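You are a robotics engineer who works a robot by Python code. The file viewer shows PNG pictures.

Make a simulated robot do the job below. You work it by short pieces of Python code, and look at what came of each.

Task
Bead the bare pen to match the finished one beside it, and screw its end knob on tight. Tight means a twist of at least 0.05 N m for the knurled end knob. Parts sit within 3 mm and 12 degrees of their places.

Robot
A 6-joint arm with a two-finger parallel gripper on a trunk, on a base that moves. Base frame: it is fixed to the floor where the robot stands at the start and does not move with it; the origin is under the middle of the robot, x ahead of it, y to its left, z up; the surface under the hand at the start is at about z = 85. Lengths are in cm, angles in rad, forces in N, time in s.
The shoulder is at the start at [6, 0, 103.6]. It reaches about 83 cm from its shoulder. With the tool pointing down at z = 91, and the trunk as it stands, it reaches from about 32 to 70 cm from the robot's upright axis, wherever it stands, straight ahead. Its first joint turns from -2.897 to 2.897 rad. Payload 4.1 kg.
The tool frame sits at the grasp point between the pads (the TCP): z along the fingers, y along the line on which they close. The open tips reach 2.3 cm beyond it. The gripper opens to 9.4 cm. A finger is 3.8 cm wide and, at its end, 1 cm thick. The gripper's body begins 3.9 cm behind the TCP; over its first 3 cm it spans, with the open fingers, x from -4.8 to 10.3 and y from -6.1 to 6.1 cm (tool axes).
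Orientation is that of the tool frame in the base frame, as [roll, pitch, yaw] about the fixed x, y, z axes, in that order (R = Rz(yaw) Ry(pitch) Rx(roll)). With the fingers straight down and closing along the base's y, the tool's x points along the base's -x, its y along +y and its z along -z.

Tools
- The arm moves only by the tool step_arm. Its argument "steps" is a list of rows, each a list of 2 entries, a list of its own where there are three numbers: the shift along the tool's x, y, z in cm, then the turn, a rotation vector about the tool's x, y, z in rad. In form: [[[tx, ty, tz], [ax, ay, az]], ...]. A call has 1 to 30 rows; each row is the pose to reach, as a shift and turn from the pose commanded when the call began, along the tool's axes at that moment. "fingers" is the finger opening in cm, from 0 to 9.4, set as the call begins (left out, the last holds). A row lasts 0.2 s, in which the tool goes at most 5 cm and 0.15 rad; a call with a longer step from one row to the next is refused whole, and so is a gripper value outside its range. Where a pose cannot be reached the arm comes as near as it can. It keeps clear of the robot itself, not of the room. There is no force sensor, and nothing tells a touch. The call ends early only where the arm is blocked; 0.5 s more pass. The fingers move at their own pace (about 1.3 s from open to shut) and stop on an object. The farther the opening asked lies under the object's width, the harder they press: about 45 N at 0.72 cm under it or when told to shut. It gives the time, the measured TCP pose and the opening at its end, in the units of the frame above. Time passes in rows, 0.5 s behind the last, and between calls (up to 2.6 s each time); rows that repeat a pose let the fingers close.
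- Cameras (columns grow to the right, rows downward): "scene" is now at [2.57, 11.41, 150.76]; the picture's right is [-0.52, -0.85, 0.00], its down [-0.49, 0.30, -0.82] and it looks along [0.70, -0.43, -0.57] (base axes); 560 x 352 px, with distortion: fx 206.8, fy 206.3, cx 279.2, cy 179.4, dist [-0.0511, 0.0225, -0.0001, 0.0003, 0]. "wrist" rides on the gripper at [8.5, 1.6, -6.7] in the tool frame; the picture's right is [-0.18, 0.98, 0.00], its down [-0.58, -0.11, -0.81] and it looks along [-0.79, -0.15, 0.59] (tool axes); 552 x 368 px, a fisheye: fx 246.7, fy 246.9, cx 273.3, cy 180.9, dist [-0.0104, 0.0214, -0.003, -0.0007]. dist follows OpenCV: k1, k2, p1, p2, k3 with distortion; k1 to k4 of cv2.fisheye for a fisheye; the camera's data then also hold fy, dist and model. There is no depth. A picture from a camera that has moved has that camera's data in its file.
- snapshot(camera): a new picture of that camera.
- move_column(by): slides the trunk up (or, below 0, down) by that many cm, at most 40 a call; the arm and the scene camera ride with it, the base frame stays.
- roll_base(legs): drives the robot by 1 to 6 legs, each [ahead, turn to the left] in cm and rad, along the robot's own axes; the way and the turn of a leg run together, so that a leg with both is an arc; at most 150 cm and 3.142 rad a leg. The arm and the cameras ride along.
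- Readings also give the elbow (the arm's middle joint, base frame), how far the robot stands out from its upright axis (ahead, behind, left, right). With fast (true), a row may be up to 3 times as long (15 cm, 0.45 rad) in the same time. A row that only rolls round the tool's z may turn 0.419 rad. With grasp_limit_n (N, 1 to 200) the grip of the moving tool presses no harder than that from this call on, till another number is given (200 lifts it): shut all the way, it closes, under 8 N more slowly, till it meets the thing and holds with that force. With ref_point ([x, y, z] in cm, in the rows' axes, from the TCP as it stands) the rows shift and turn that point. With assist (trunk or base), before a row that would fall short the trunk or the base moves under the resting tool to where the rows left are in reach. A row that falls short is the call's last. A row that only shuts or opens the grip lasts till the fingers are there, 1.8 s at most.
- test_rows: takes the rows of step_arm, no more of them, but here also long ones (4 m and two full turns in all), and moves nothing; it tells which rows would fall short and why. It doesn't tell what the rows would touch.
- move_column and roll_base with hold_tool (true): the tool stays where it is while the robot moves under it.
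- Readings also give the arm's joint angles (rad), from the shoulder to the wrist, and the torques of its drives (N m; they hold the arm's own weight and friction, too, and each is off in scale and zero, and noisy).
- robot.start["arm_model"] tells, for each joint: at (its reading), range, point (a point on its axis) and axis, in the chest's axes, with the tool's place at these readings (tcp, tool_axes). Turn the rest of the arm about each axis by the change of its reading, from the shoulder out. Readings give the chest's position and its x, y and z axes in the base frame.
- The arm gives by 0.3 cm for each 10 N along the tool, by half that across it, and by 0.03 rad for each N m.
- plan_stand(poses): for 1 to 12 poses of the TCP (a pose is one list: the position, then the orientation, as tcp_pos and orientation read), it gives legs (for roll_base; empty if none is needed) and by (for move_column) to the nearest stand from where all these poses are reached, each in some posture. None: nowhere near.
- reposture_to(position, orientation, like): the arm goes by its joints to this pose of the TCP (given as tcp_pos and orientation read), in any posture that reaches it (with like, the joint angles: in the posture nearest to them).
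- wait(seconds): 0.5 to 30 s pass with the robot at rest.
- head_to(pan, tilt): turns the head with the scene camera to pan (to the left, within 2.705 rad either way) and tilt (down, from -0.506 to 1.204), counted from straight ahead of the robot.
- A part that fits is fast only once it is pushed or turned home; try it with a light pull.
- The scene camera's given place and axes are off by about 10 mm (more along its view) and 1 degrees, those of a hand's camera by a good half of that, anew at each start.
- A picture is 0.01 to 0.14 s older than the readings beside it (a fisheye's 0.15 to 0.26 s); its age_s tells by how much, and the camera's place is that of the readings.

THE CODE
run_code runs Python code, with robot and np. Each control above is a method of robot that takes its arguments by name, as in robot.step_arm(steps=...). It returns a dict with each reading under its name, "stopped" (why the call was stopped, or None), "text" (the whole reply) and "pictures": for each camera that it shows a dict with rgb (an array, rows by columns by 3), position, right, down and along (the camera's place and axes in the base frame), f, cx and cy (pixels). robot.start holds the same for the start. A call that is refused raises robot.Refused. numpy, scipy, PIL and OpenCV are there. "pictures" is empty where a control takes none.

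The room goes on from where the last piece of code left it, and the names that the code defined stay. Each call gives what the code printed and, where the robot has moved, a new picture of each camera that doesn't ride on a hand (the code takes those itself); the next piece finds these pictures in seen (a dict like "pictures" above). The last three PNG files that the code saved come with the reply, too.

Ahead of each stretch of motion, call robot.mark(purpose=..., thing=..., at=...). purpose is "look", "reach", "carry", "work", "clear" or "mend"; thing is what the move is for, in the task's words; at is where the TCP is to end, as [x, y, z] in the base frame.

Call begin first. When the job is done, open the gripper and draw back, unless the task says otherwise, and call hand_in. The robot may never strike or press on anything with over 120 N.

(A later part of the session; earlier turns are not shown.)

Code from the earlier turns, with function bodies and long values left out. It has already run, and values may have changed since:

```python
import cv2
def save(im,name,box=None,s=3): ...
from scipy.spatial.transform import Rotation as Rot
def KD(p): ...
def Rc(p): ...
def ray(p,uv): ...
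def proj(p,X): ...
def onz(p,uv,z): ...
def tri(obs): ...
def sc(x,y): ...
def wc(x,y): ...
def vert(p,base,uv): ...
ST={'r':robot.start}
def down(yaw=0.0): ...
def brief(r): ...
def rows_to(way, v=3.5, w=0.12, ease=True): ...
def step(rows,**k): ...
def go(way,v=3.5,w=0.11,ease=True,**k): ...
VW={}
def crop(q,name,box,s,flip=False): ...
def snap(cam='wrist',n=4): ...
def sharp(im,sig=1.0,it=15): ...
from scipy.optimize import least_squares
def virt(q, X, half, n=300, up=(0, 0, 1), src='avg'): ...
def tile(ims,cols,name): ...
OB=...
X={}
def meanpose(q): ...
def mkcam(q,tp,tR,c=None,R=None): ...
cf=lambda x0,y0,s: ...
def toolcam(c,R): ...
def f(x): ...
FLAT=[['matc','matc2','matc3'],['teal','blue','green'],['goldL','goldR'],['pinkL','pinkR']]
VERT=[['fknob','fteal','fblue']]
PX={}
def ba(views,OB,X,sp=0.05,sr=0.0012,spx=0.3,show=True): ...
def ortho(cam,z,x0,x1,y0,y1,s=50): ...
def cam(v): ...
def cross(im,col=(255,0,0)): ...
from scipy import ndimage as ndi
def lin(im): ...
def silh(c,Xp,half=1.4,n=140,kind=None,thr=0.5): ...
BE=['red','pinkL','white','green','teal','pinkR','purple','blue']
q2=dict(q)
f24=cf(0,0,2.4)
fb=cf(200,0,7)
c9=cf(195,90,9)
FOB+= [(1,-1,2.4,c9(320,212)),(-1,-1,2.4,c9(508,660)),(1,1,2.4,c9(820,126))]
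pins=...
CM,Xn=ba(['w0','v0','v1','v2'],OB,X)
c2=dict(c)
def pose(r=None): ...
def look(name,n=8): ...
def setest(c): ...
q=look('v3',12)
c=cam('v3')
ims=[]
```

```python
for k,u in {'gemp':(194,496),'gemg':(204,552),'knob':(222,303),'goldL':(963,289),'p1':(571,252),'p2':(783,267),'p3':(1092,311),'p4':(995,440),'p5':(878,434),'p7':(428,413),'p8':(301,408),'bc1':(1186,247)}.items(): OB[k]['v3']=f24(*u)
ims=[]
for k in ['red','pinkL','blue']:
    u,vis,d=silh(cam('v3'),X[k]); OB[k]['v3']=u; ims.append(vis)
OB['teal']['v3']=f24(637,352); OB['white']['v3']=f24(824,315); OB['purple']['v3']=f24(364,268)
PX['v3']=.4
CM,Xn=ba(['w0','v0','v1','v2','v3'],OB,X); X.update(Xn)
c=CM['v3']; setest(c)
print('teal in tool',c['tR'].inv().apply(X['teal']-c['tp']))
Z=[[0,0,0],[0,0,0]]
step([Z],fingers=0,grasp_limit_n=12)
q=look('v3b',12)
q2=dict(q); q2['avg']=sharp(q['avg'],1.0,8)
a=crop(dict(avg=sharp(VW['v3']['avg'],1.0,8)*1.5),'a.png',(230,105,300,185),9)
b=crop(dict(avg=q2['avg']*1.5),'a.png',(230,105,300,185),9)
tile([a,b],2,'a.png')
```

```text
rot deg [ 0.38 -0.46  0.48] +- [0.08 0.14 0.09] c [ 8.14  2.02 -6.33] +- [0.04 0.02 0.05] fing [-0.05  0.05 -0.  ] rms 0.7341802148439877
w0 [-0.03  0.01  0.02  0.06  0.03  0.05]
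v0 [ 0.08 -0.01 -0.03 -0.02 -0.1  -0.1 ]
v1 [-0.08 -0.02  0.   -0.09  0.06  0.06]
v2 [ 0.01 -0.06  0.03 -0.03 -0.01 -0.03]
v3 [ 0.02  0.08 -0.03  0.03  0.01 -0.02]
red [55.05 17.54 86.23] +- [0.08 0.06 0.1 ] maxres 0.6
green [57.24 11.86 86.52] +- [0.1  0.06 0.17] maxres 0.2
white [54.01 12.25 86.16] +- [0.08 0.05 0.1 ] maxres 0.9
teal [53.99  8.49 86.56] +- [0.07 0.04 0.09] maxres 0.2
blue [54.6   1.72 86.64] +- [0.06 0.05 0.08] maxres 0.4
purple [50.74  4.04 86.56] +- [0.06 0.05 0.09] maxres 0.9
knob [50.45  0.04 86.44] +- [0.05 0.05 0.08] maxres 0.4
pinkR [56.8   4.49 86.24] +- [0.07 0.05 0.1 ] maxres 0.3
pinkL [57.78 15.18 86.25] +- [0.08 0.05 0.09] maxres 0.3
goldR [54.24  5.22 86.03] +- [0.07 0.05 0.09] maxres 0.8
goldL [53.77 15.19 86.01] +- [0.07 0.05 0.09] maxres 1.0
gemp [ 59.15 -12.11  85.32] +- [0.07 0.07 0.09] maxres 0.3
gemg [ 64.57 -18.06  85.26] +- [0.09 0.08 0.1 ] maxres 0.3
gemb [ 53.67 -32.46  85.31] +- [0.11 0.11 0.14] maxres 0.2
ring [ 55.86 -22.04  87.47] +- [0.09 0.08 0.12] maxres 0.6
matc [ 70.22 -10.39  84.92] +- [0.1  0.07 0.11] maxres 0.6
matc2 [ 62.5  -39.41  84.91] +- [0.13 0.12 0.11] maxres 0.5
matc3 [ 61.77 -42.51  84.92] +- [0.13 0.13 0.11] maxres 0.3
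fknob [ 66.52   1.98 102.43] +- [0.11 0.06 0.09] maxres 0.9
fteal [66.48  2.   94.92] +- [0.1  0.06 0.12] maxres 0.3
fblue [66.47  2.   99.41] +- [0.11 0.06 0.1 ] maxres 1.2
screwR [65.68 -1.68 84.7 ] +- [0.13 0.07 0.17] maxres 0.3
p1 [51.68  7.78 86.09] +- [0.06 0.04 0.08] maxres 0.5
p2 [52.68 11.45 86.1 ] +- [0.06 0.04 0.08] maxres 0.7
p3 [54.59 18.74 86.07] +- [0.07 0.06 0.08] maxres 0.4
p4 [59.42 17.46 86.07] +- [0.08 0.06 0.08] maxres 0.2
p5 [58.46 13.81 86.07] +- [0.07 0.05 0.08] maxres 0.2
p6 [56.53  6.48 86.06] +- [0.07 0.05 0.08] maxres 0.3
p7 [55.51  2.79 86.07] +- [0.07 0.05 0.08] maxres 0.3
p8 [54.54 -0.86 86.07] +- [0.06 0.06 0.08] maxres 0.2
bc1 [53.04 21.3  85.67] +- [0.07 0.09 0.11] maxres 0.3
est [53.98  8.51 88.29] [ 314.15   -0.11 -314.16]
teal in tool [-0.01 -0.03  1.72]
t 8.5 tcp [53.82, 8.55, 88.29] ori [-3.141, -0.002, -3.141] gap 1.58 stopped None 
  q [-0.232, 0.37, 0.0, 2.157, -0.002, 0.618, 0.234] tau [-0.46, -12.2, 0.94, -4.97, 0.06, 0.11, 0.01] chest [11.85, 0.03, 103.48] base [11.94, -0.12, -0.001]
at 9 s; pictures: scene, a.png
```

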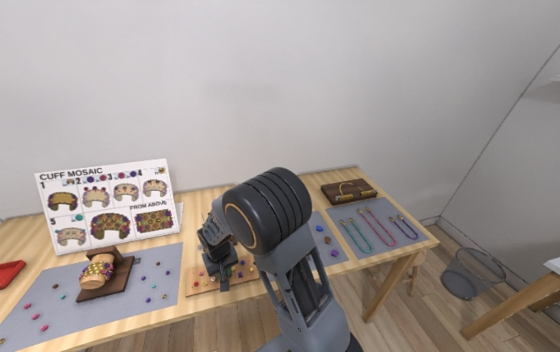

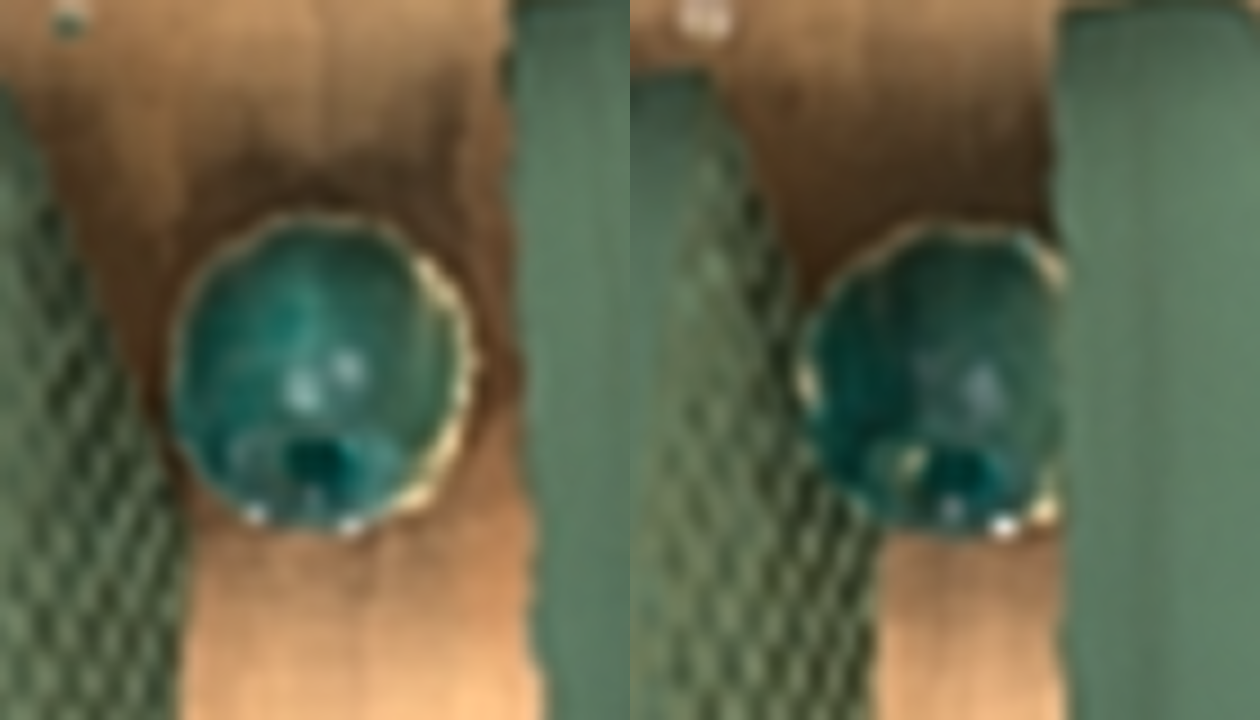

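```python
fl=lambda x,y:np.array([345-(x+.5)/12-.5,220-(y+.5)/12-.5])
Xc,res=tri([(CM['v1'],fl(312,785)),(CM['v0'],f24(1117,308))]); print(Xc,res)
print(vert(CM['v1'],Xc,fl(222,140)), vert(CM['v1'],X['fteal'],fl(990,72)))
def shp(c,it=10):
    c2=dict(c); c2['avg']=sharp(c['avg'],1.0,it); return c2
ims=[]
for v in ['w0','v0','v1']:
    c=shp(CM[v]); im,uv,P=virt(c,Xc+[0,0,0.5],8,600); ims.append(cross(im))
tile(ims,3,'a.png')
```

```text
[68.25  8.97 93.95] [array([-0.3, -1.5]), array([0.2, 1.1])]
[ 68.25   9.02 102.29] [ 66.51   2.11 103.21]
at 9 s; pictures: a.png
```

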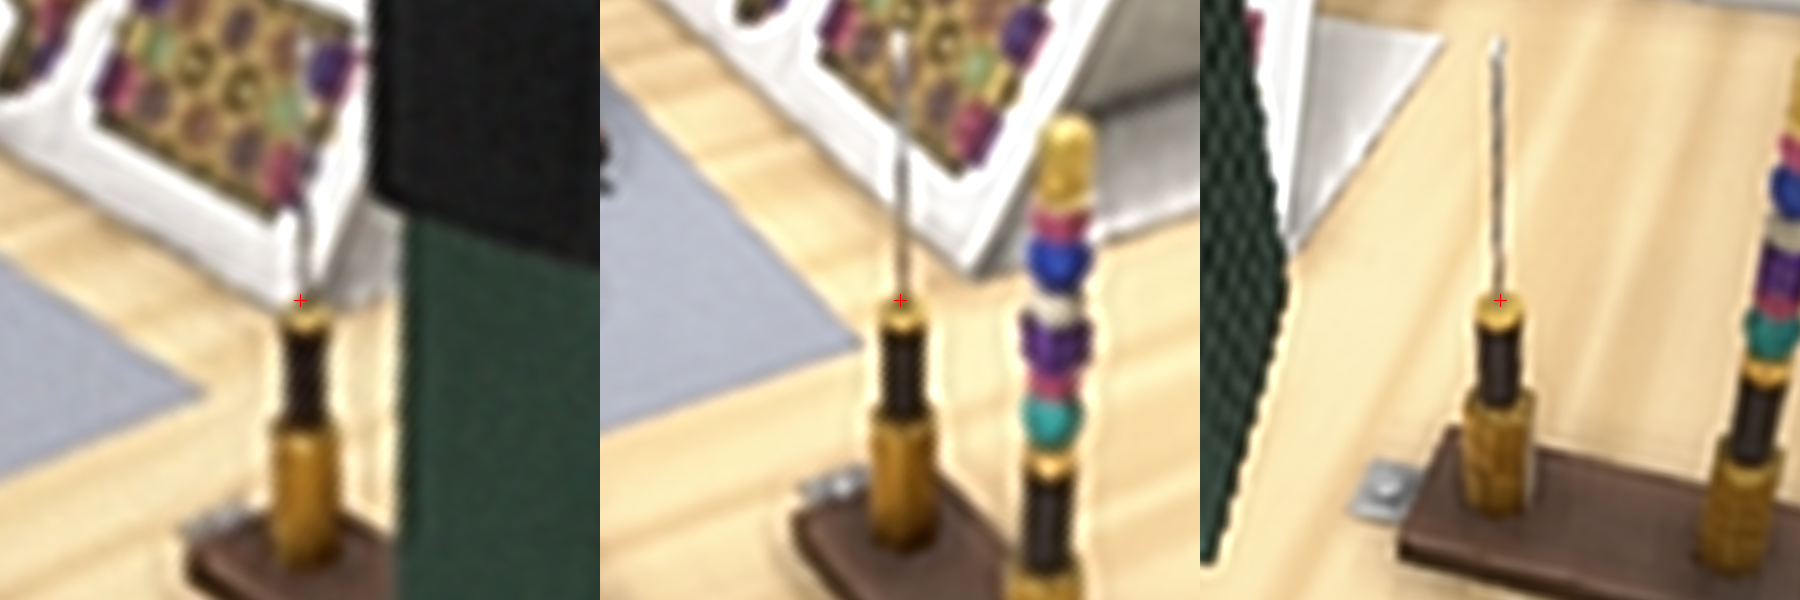

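```python
from math import comb
def bez(ctrl,R1,n=40,rspan=(0.15,0.85)):
    p0,R0=pose(); C=np.array([p0]+[np.array(c,float) for c in ctrl]); m=len(C)-1
    rv=(R0.inv()*R1).as_rotvec(); way=[]
    for u in np.linspace(0,1,n+1)[1:]:
        pp=sum(comb(m,i)*u**i*(1-u)**(m-i)*C[i] for i in range(m+1))
        f=np.clip((u-rspan[0])/(rspan[1]-rspan[0]),0,1); f=f*f*(3-2*f)
        way.append((pp,R0*Rot.from_rotvec(rv*f)))
    return way
ST['est']=(ST['r'],np.array([53.94,8.52,88.29]),down(0)*Rot.from_rotvec([0,-0.001,0]))
way=bez([[54,8.5,100],[57,8.7,109],[68.25,9.0,107.5]],down(0))
print(np.array([w[0] for w in way])[::4])
robot.mark(purpose='carry',thing='teal round bead',at=[68.25,9.0,107.5])
go(way,v=3.0)
q=look('v4',16); c=cam('v4'); print(c['tp'])
save(q['rgb'],'a.png',None,2.4)
tile([cross(virt(shp(c),[68.25,9,99],5,700)[0]),cross(virt(shp(c),[66.5,2,98.5],5,700)[0])],2,'b.png')
```

```text
[[ 53.95   8.52  89.16]
 [ 54.11   8.52  92.54]
 [ 54.49   8.54  95.69]
 [ 55.11   8.57  98.58]
 [ 56.02   8.6  101.15]
 [ 57.23   8.65 103.37]
 [ 58.79   8.71 105.17]
 [ 60.73   8.78 106.52]
 [ 63.07   8.85 107.36]
 [ 65.86   8.93 107.66]]
t 11.6 tcp [68.48, 8.8, 107.74] ori [-3.141, -0.002, -3.141] gap 1.58 stopped None 
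  q [-0.175, 0.483, 0.0, 1.318, 0.0, 1.342, 0.175] tau [-0.93, -16.18, 0.98, -7.26, 0.0, -0.02, 0.07] chest [11.84, 0.03, 103.48] base [11.94, -0.12, -0.001]
[ 68.45   8.87 107.65]
at 12 s; pictures: scene, a.png, b.png
```

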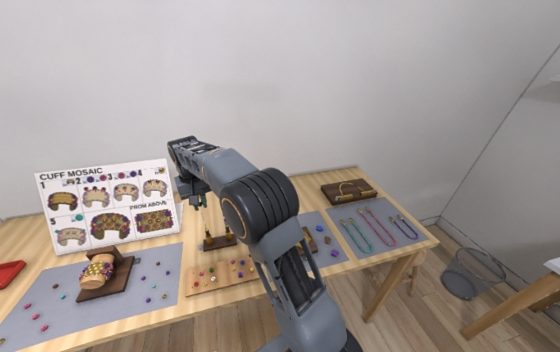

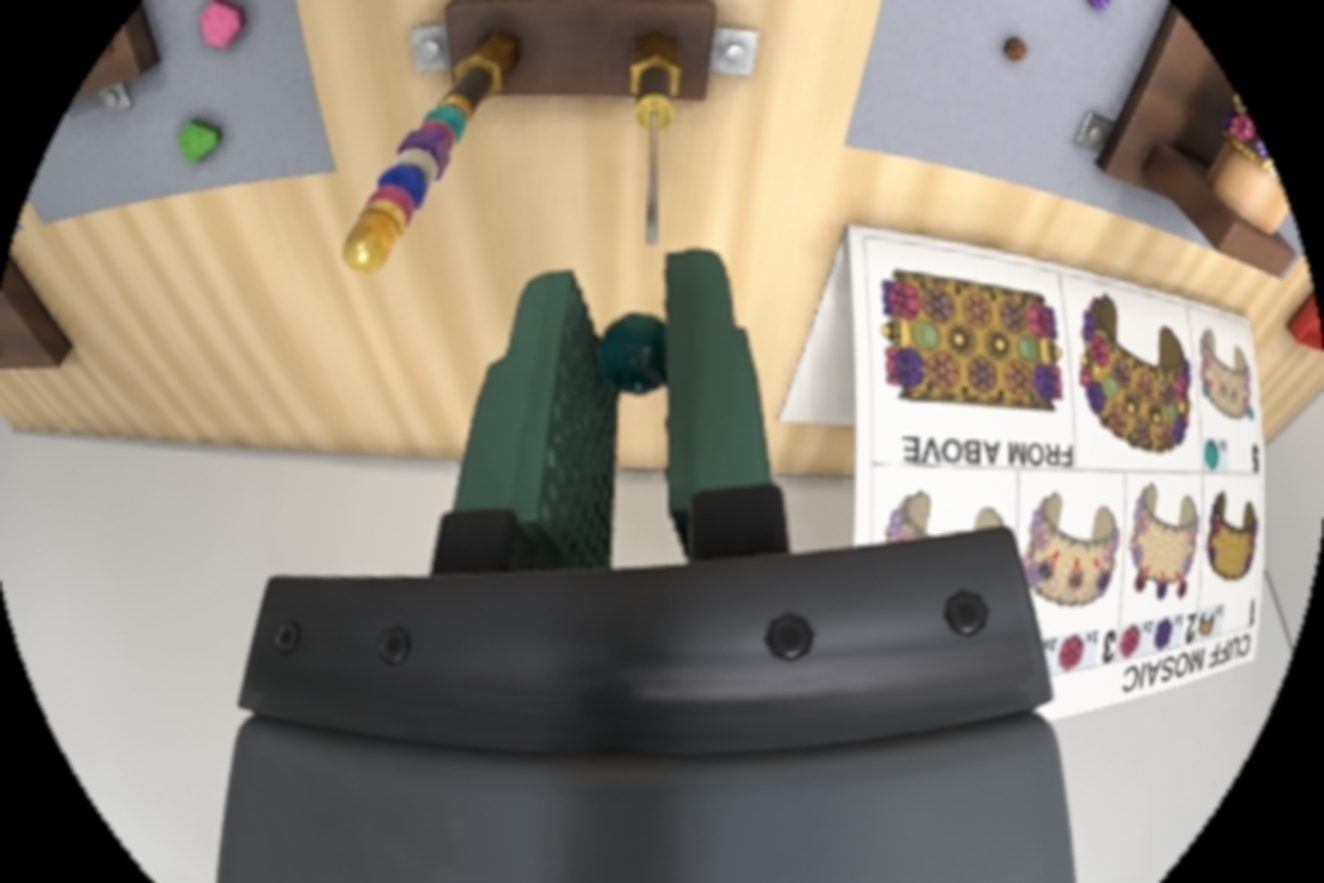

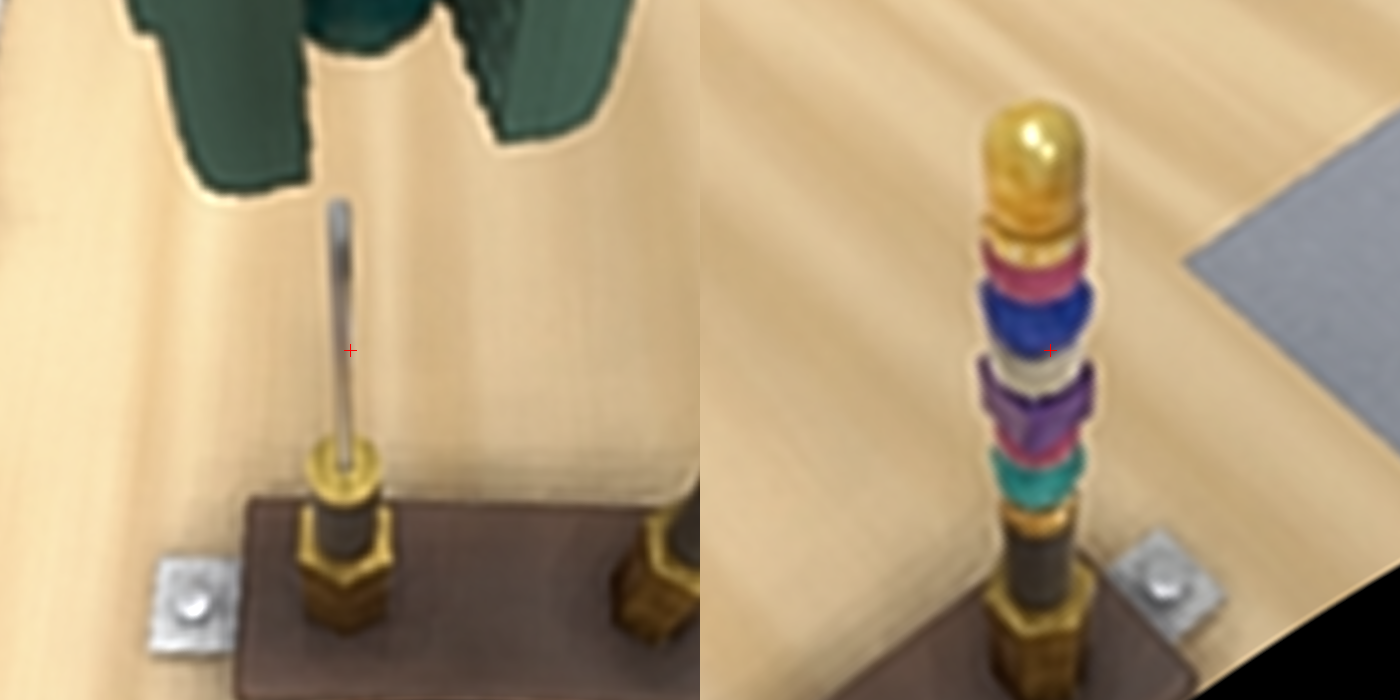

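```python
q=look('v4',40); c=cam('v4'); cs=shp(c,20)
c3=shp(CM['v3'],20); c2=shp(CM['v2'],20); c1=shp(CM['v1'],20); c0=shp(CM['v0'],20)
tile([virt(cs,[66.5,2.2,101.6],1.8,450)[0],virt(cs,[66.5,2.15,94.3],1.8,450)[0],virt(cs,[68.25,9.1,94],1.8,450)[0],
      virt(c3,X['knob'],1.8,450)[0],virt(c3,X['goldL'],1.8,450)[0],virt(c2,X['goldR'],1.8,450)[0]],3,'a.png')
tile([virt(c1,[66.5,2.05,101.6],1.8,450)[0],virt(c0,[66.5,2.05,101.6],1.8,450)[0],virt(c0,X['knob'],1.8,450)[0],
      virt(c1,[66.5,2.05,94.3],1.8,450)[0],virt(c0,[66.5,2.05,94.3],1.8,450)[0],virt(c0,[68.25,9,94.3],1.8,450)[0]],3,'b.png')
```

```text
at 12 s; pictures: a.png, b.png
```

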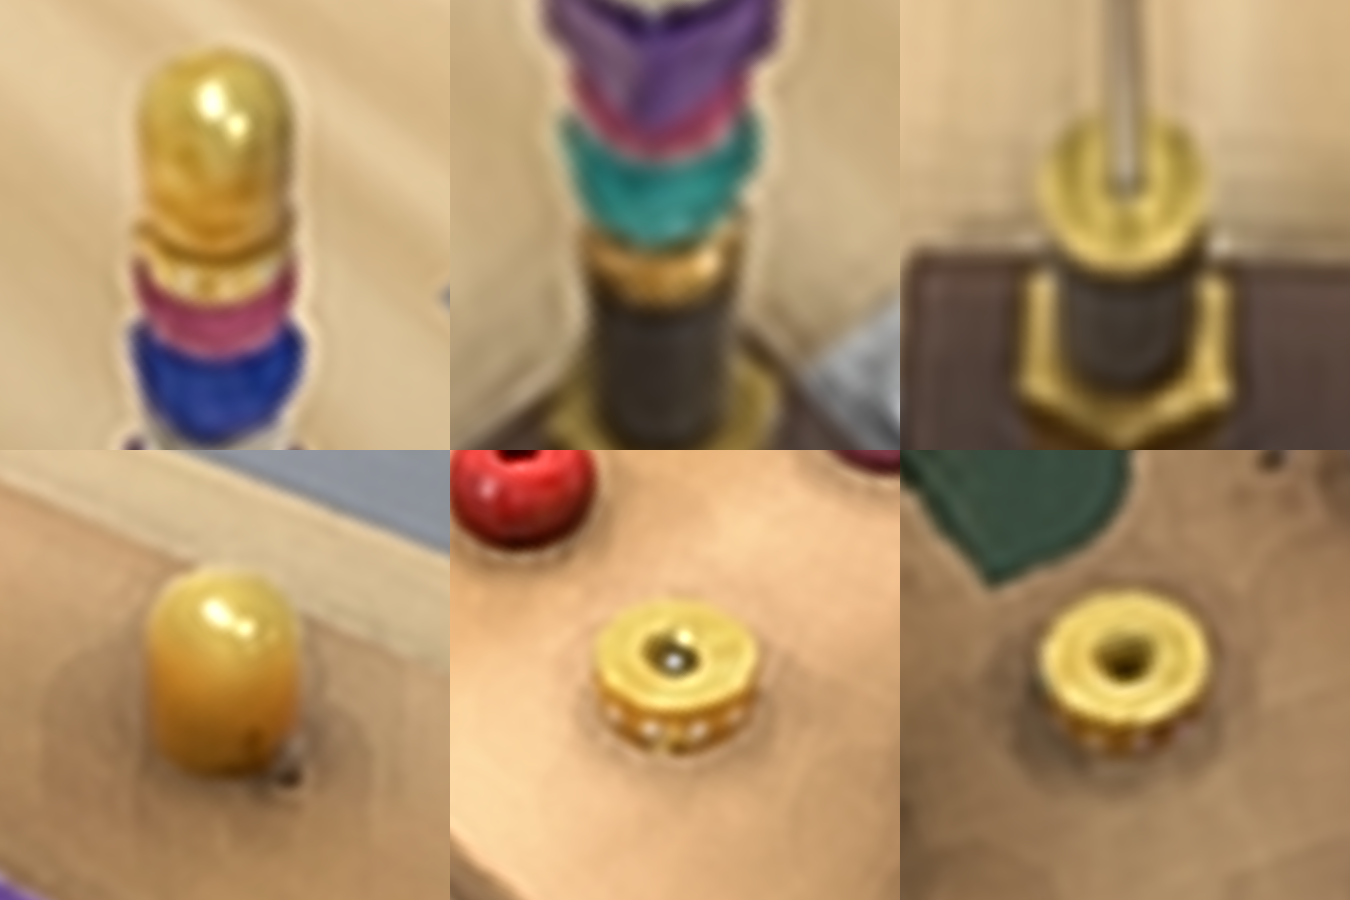

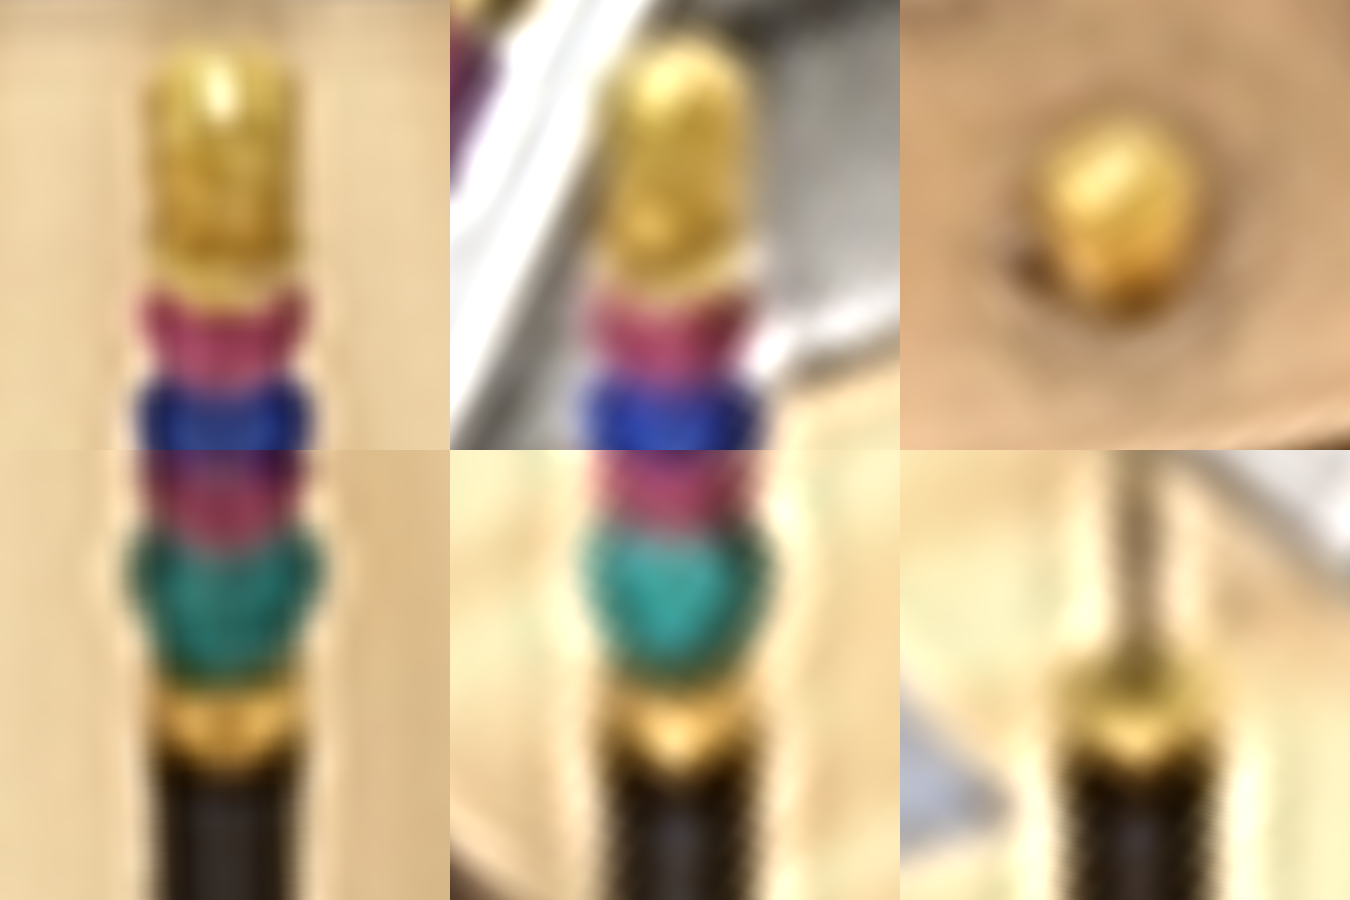

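```python
def tile2(ims,cols,name): tile(ims,cols,name)
for k,u in {'gemp':(221,23),'gemg':(199,141),'matc':(336,171),'screwR':(431,47)}.items(): OB[k]['v4']=f24(*u)
ims=[]
for v in ['v0','v1','v4']:
    c=shp(cam(v),12); ims.append(ortho(c,86.3,62,73,-4,15,s=36))
tile(ims,2,'a.png')
save(VW['v4']['rgb'],'b.png',(150,0,380,120),6)
save(VW['v1']['rgb'],'c.png',(190,80,420,220),6)
```

```text
at 12 s; pictures: a.png, b.png, c.png
```

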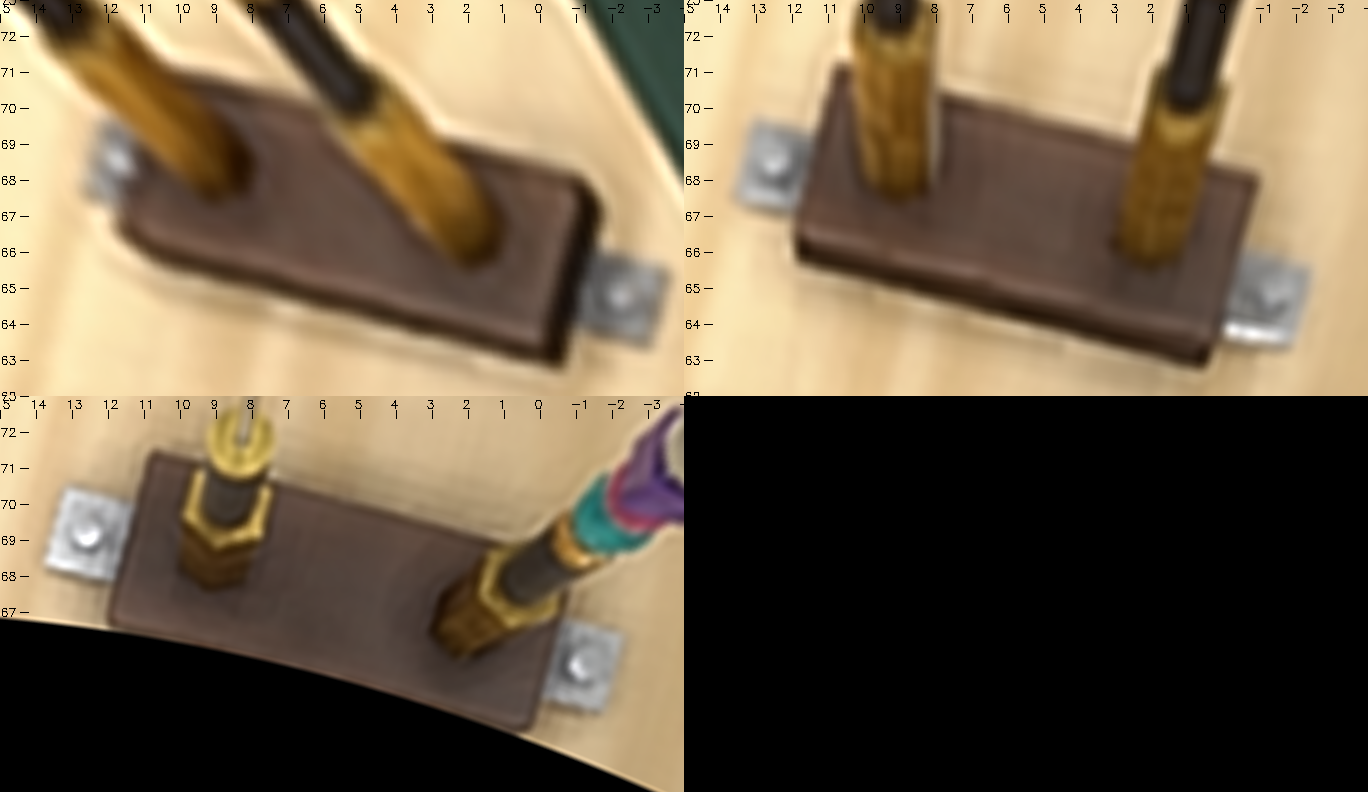

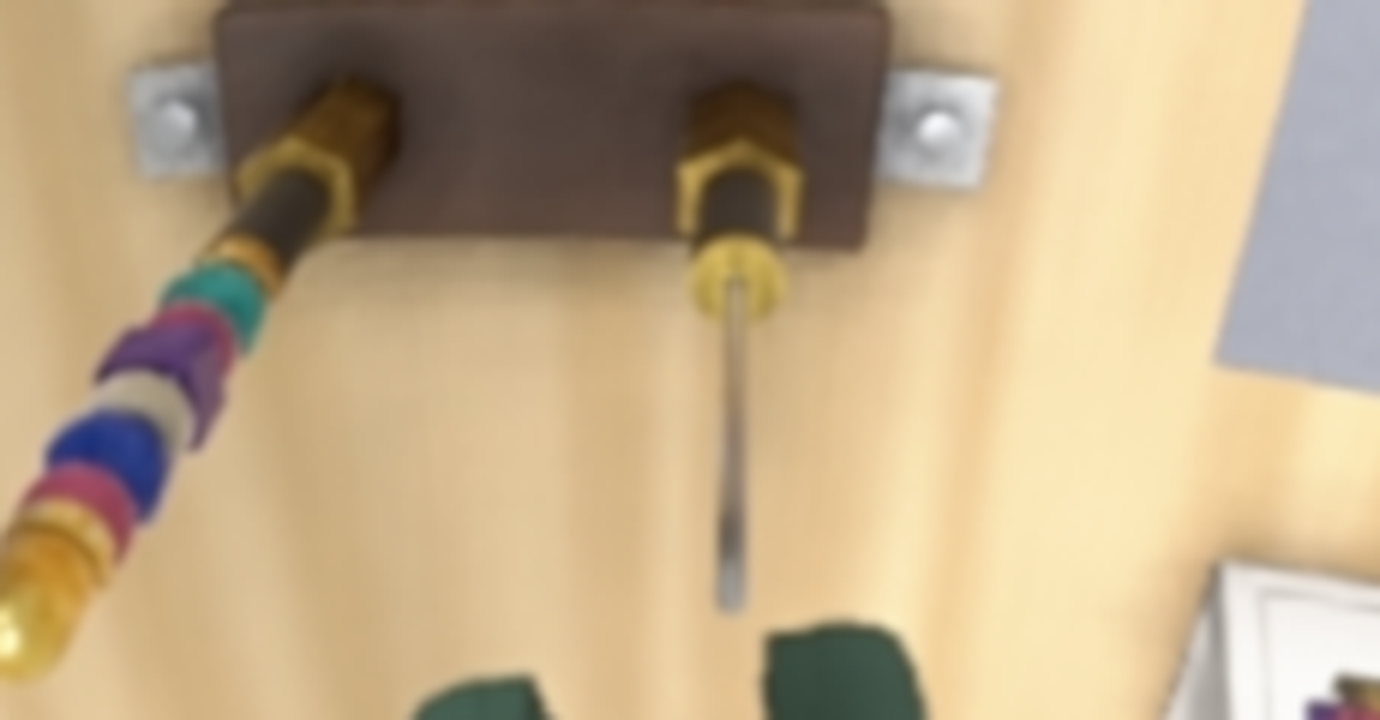

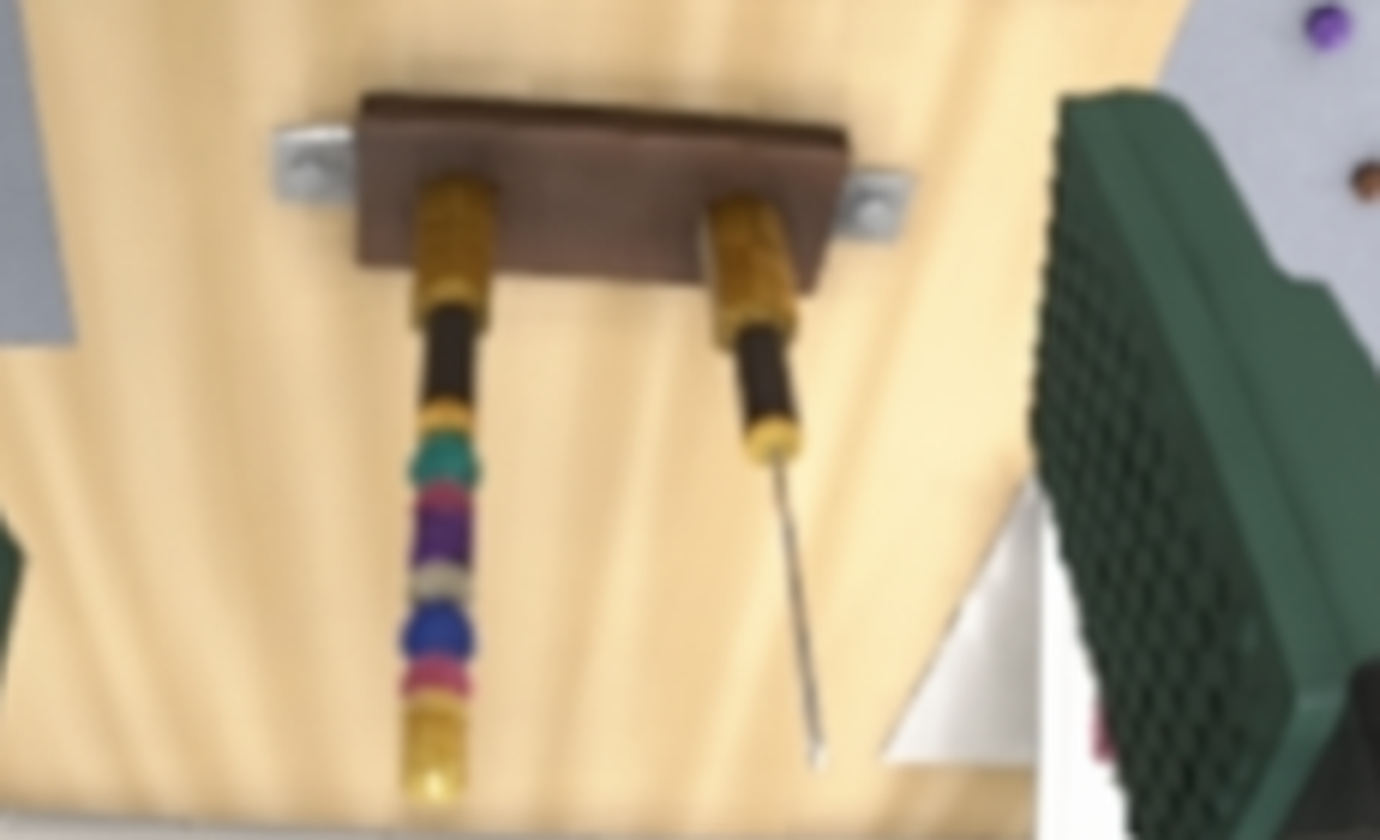

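```python
g4=cf(150,0,6); g1=cf(190,80,6)
def add(k,**o):
    OB.setdefault(k,{}).update(o); X[k]=tri([(cam(v),u) for v,u in OB[k].items()])[0]
add('screwR',v4=g4(176,122),v1=g1(310,172))
add('screwL',v4=g4(937,127),v1=g1(871,207))
add('hfl',v4=g4(865,251),v1=g1(813,294))
add('bRn',v4=g4(129,69),v1=g1(272,129)); add('bRf',v4=g4(141,180),v1=g1(277,202))
add('bLn',v4=g4(999,75),v1=g1(914,174)); add('bLf',v4=g4(982,191),v1=g1(901,243))
add('collar',v4=g4(736,281),v1=g1(775,442),v0=f24(1118,310))
add('tip',v4=g4(731,598),v1=g1(820,764))
add('matL',v4=g4(1213,362),v2=f24(897,521))
add('brown',v4=f24(1014,48),v1=f24(1004,264),v2=f24(1086,449),v3=f24(1112,527),v0=f24(1207,251))
OB['fknob']['v4']=f24(368,249)
FLAT[0]=['matc','matc2','matc3','matL']; FLAT.append(['screwR','screwL']); FLAT.append(['bRn','bRf','bLn','bLf'])
VERT[:]=[['fknob','fteal','fblue'],['collar','tip']]
PX['v4']=.3
VIEWS=['w0','v0','v1','v2','v3','v4']
CM,Xn=ba(VIEWS,OB,X); X.update(Xn)
def side(c,xy,z0,z1,half=1.2,s=110,dr=0.0):
    # image of the vertical plane through the axis (moved dr toward the camera) facing the camera
    o=np.array(c['position']); d=np.array(xy)-o[:2]; d/=np.linalg.norm(d); rt=np.array([d[1],-d[0]])
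    zs=np.arange(z1,z0,-1/s); us=np.arange(-half,half,1/s)
    P=np.zeros((len(zs),len(us),3)); P[...,:2]=(np.array(xy)-dr*d)+us[None,:,None]*rt; P[...,2]=zs[:,None]
    uv=proj(c,P.reshape(-1,3)).reshape(len(zs),len(us),2).astype(np.float32)
    im=np.clip(cv2.remap(c['avg'].astype(np.float32),uv[...,0],uv[...,1],cv2.INTER_CUBIC),0,255).astype(np.uint8)
    for z in np.arange(np.ceil(z0*2)/2,z1,.5):
        y=int((z1-z)*s); cv2.line(im,(0,y),(14 if z%1==0 else 7,y),(0,0,0))
        if z%1==0: cv2.putText(im,str(int(z)),(15,y+4),0,.4,(0,0,0))
    cv2.line(im,(im.shape[1]//2,0),(im.shape[1]//2,8),(255,0,0));cv2.line(im,(im.shape[1]//2,im.shape[0]-8),(im.shape[1]//2,im.shape[0]),(255,0,0))
    return im
fx=X['fteal'][:2]; bx=X['collar'][:2]
tile([side(shp(CM[v],15),xy,92,104,s=90,dr=.65) for v in ['v0','v1','v4'] for xy in (fx,bx)],6,'a.png')
```

```text
rot deg [ 0.34 -0.36  0.52] +- [0.07 0.11 0.08] c [ 8.12  2.02 -6.34] +- [0.04 0.02 0.05] fing [-0.05  0.05 -0.  ] rms 0.7397681102827487
w0 [-0.02  0.01  0.03  0.05 -0.    0.03]
v0 [ 0.1  -0.03 -0.02 -0.02 -0.16 -0.13]
v1 [-0.04 -0.   -0.01 -0.12  0.04  0.09]
v2 [ 0.04 -0.04  0.02 -0.05  0.   -0.01]
v3 [ 0.03  0.1  -0.03  0.01  0.01 -0.03]
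v4 [-0.12 -0.01  0.    0.11  0.08 -0.04]
red [55.07 17.55 86.23] +- [0.07 0.06 0.1 ] maxres 0.6
green [57.26 11.88 86.51] +- [0.1  0.06 0.16] maxres 0.3
white [54.02 12.27 86.15] +- [0.07 0.04 0.1 ] maxres 1.0
teal [54.    8.51 86.55] +- [0.06 0.04 0.09] maxres 0.1
blue [54.61  1.73 86.62] +- [0.06 0.05 0.08] maxres 0.4
purple [50.75  4.06 86.55] +- [0.05 0.05 0.09] maxres 0.9
knob [50.46  0.06 86.43] +- [0.05 0.05 0.08] maxres 0.5
pinkR [56.81  4.51 86.23] +- [0.07 0.05 0.09] maxres 0.3
pinkL [57.79 15.2  86.24] +- [0.08 0.05 0.09] maxres 0.3
goldR [54.25  5.25 86.03] +- [0.06 0.04 0.09] maxres 0.8
goldL [53.79 15.21 86.  ] +- [0.07 0.05 0.09] maxres 1.0
gemp [ 59.16 -12.11  85.28] +- [0.07 0.06 0.08] maxres 0.3
gemg [ 64.6  -18.08  85.2 ] +- [0.08 0.07 0.09] maxres 0.4
gemb [ 53.68 -32.48  85.24] +- [0.1  0.11 0.14] maxres 0.2
ring [ 55.88 -22.05  87.42] +- [0.09 0.08 0.12] maxres 0.6
matc [ 70.37 -10.44  84.78] +- [0.08 0.07 0.09] maxres 0.8
matc2 [ 62.54 -39.49  84.78] +- [0.12 0.12 0.1 ] maxres 0.5
matc3 [ 61.81 -42.59  84.79] +- [0.12 0.12 0.1 ] maxres 0.3
fknob [ 66.65   1.99 102.33] +- [0.07 0.05 0.08] maxres 0.6
fteal [66.58  2.   94.83] +- [0.09 0.05 0.11] maxres 0.5
fblue [66.57  2.   99.33] +- [0.09 0.05 0.1 ] maxres 1.3
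screwR [65.6  -1.69 85.08] +- [0.08 0.06 0.12] maxres 0.8
p1 [51.69  7.8  86.08] +- [0.05 0.04 0.08] maxres 0.5
p2 [52.7  11.47 86.09] +- [0.06 0.04 0.08] maxres 0.7
p3 [54.61 18.76 86.06] +- [0.06 0.06 0.08] maxres 0.4
p4 [59.43 17.47 86.06] +- [0.07 0.05 0.08] maxres 0.2
p5 [58.47 13.82 86.06] +- [0.07 0.04 0.08] maxres 0.2
p6 [56.53  6.51 86.06] +- [0.07 0.04 0.08] maxres 0.3
p7 [55.52  2.81 86.06] +- [0.06 0.05 0.08] maxres 0.3
p8 [54.55 -0.83 86.06] +- [0.06 0.05 0.08] maxres 0.2
bc1 [53.06 21.31 85.67] +- [0.07 0.08 0.1 ] maxres 0.3
screwL [69.35 12.67 85.09] +- [0.09 0.05 0.13] maxres 0.1
hfl [71.47 10.88 85.98] +- [0.12 0.05 0.18] maxres 0.2
bRn [64.17 -2.23 85.  ] +- [0.08 0.06 0.12] maxres 0.2
bRf [66.52 -2.89 85.  ] +- [0.08 0.07 0.12] maxres 0.3
bLn [68.44 13.95 85.  ] +- [0.09 0.06 0.12] maxres 0.7
bLf [70.85 13.41 85.  ] +- [0.1  0.06 0.12] maxres 0.4
collar [68.41  9.05 93.94] +- [0.08 0.04 0.11] maxres 0.6
tip [ 68.38   9.08 102.09] +- [0.09 0.04 0.09] maxres 0.1
matL [75.44 18.02 84.78] +- [0.1  0.07 0.1 ] maxres 0.1
brown [69.67 27.36 85.21] +- [0.09 0.08 0.1 ] maxres 0.3
at 12 s; pictures: a.png
```

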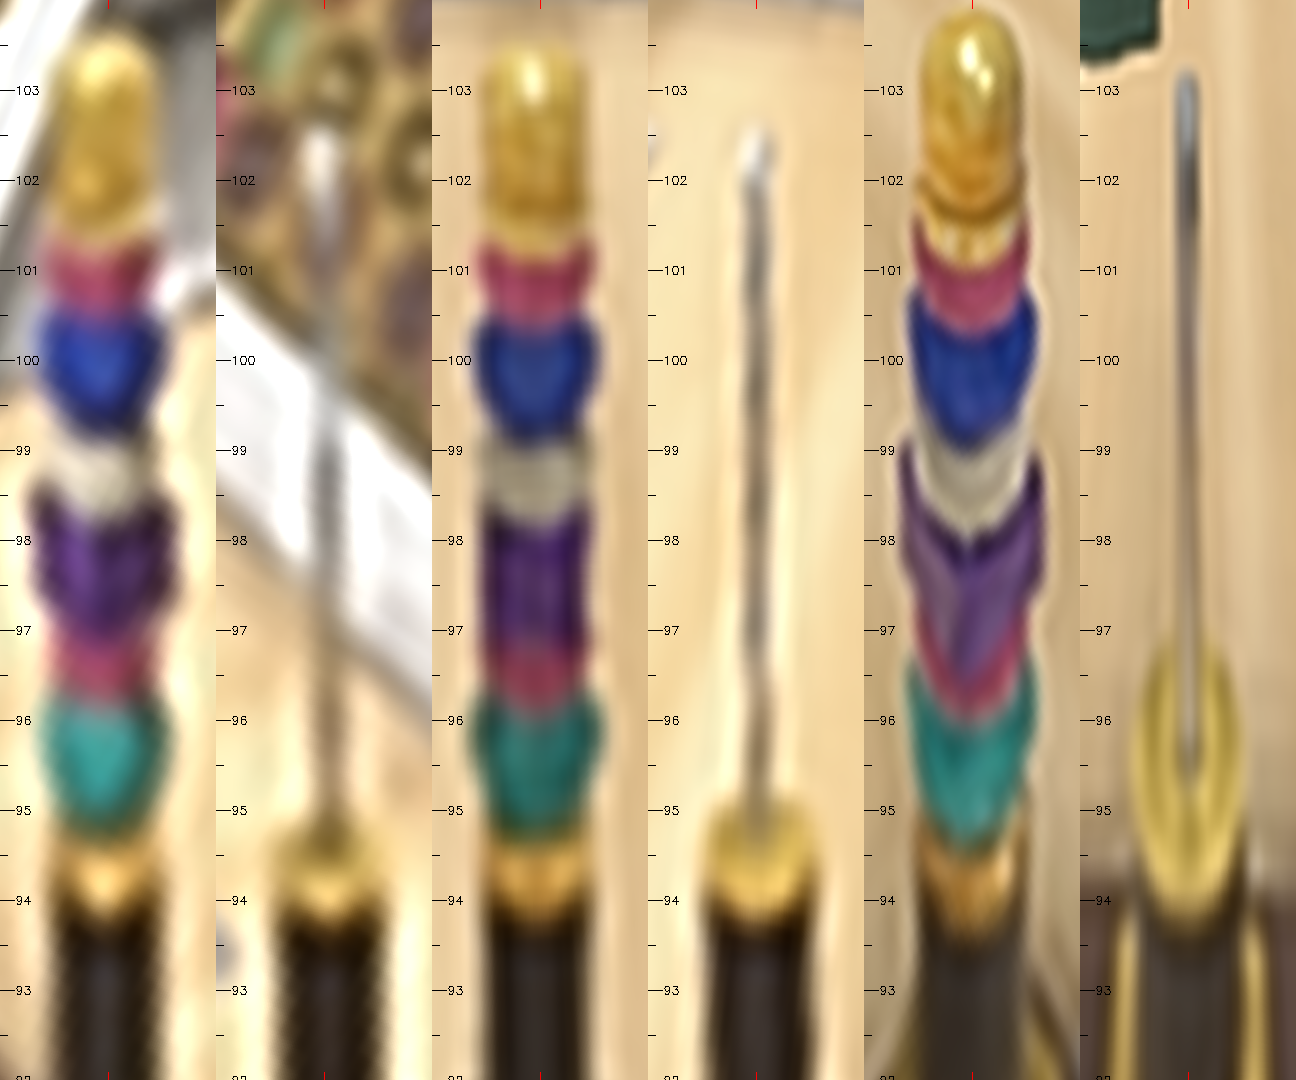

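```python
print(CM['v4']['tp'])
ST['est']=(ST['r'],np.array([68.25,9.0,107.5]),down(0))
way=bez([[57,8.7,109],[53.96,8.52,102],[53.96,8.52,91]],down(0))
rows=rows_to(way,v=3.2,ease=True)
p0,R0=pose()
for z in (90.0,89.2,88.7,88.4): rows.append([R0.inv().apply(np.array([53.96,8.52,z])-p0).tolist(),[0,0,0]])
robot.mark(purpose='mend',thing='teal round bead',at=[53.96,8.52,88.4])
step(rows)
def track(v,names,ref,half=0.9,n=72,minscore=0.75,show=None):
    # match each point's surroundings, as seen in view ref[k], in view v
    out={};c=cam(v);ims=[]
    for k in names:
        best=None
        for rv in OB[k]:
            if rv==v or rv not in CM: continue
            a=np.array(CM[rv]['position'])-X[k]; b=np.array(c['position'])-X[k]
            cost=np.linalg.norm(a/np.linalg.norm(a)-b/np.linalg.norm(b))+0.5*abs(np.log(np.linalg.norm(a)/np.linalg.norm(b)))
            if best is None or cost<best[0]: best=(cost,rv)
        rv=best[1]; cr=CM[rv]
        d=ray(cr,OB[k][rv]); Xr=cr['position']+d*np.dot(X[k]-cr['position'],d)
        u=proj(c,X[k])
        if not(8<u[0]<544 and 6<u[1]<360): continue
        T=virt(cr,Xr,half,n)[0]; m=n+48; I,uv,_=virt(c,X[k],half*m/n,m)
        s=cv2.matchTemplate(np.log(np.maximum(I,5)),np.log(np.maximum(T,5)),cv2.TM_CCOEFF_NORMED); y,x=np.unravel_index(s.argmax(),s.shape)
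        if s.max()<minscore or x in(0,48) or y in(0,48): continue
        dx=.5*(s[y,x-1]-s[y,x+1])/(s[y,x-1]-2*s[y,x]+s[y,x+1]); dy=.5*(s[y-1,x]-s[y+1,x])/(s[y-1,x]-2*s[y,x]+s[y+1,x])
        out[k]=(np.array([ndi.map_coordinates(uv[...,i],[[y+dy+(n-1)/2],[x+dx+(n-1)/2]],order=1)[0] for i in range(2)]),s.max(),best[0])
    return out
def locate(v,names,**kw):
    CM.pop(v,None); ob=track(v,names,None,**kw); tp,tR=meanpose(VW[v]); ks=list(ob)
    P=np.array([X[k] for k in ks]); U=np.array([ob[k][0] for k in ks]); sg=np.array([0.25+0.8*ob[k][2] for k in ks])[:,None]
    def f(x):
        c=mkcam(VW[v],tp+x[:3],Rot.from_rotvec(x[3:])*tR)
        return np.r_[((proj(c,P)-U)/sg).ravel(),x[:3]/0.07,x[3:]/0.0012]
    s=least_squares(f,np.zeros(6),loss='soft_l1',x_scale='jac'); c=mkcam(VW[v],tp+s.x[:3],Rot.from_rotvec(s.x[3:])*tR); CM[v]=c
    sd=np.sqrt(np.diag(np.linalg.inv(s.jac.T@s.jac)))
    print(v,'tp',c['tp'],'+-',sd[:3],'d',s.x[:3],s.x[3:]*100,'|',' '.join('%s %.1f,%.1f'%(k,*(proj(c,X[k])-ob[k][0])) for k in ks))
    c['ob']=ob; return c
BOARD=['red','pinkL','white','green','purple','blue','knob','goldL','goldR','pinkR','p2','p3','p4','p5','p6','p7','p8','bc1','gemp','gemg','brown']
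q=look('v5',10); c=locate('v5',BOARD); print('v3',CM['v3']['tp']); locate('v3b',BOARD)
save(q['rgb'],'a.png',None,2.4)
```

```text
[ 68.32   8.86 107.65]
t 14.8 tcp [53.92, 8.53, 88.52] ori [-3.141, -0.002, -3.141] gap 1.58 stopped None 
  q [-0.23, 0.367, 0.0, 2.152, -0.002, 0.623, 0.232] tau [-0.73, -12.1, 0.99, -5.28, 0.03, 0.04, 0.04] chest [11.86, 0.03, 103.48] base [11.94, -0.12, -0.001]
v5 tp [54.08  8.44 88.62] +- [0.01 0.01 0.01] d [ 0.11 -0.04  0.12] [ 0.05 -0.09 -0.14] | red 0.1,-0.2 pinkL 0.1,0.0 white 0.3,0.5 green -1.2,-3.9 purple -0.1,1.1 blue 0.3,-0.0 knob 0.1,-0.4 goldL -0.2,0.3 p2 -0.7,-1.1 p3 -0.0,0.1 p4 0.4,0.0 p5 0.1,0.2 p8 0.1,0.1 bc1 -0.2,-0.5 gemp -0.3,-0.3 gemg -0.2,-0.0 brown -0.1,0.2
v3 [53.99  8.53 88.28]
v3b tp [53.97  8.5  88.26] +- [0.01 0.01 0.01] d [ 0.07 -0.01  0.04] [ 0.07 -0.14  0.02] | red 0.0,-0.2 pinkL -0.0,-0.1 white 0.6,0.2 green -1.0,-0.4 purple -0.0,0.7 blue 0.3,-0.1 knob 0.0,-0.5 goldL -0.3,0.1 p2 -0.7,-0.6 p3 -0.0,0.1 p4 0.4,0.2 p5 0.1,0.4 p8 -0.0,0.1 bc1 0.1,-0.4 gemp -0.1,-0.1 gemg 0.1,0.1 brown -0.3,0.2
at 15 s; pictures: scene, a.png
```

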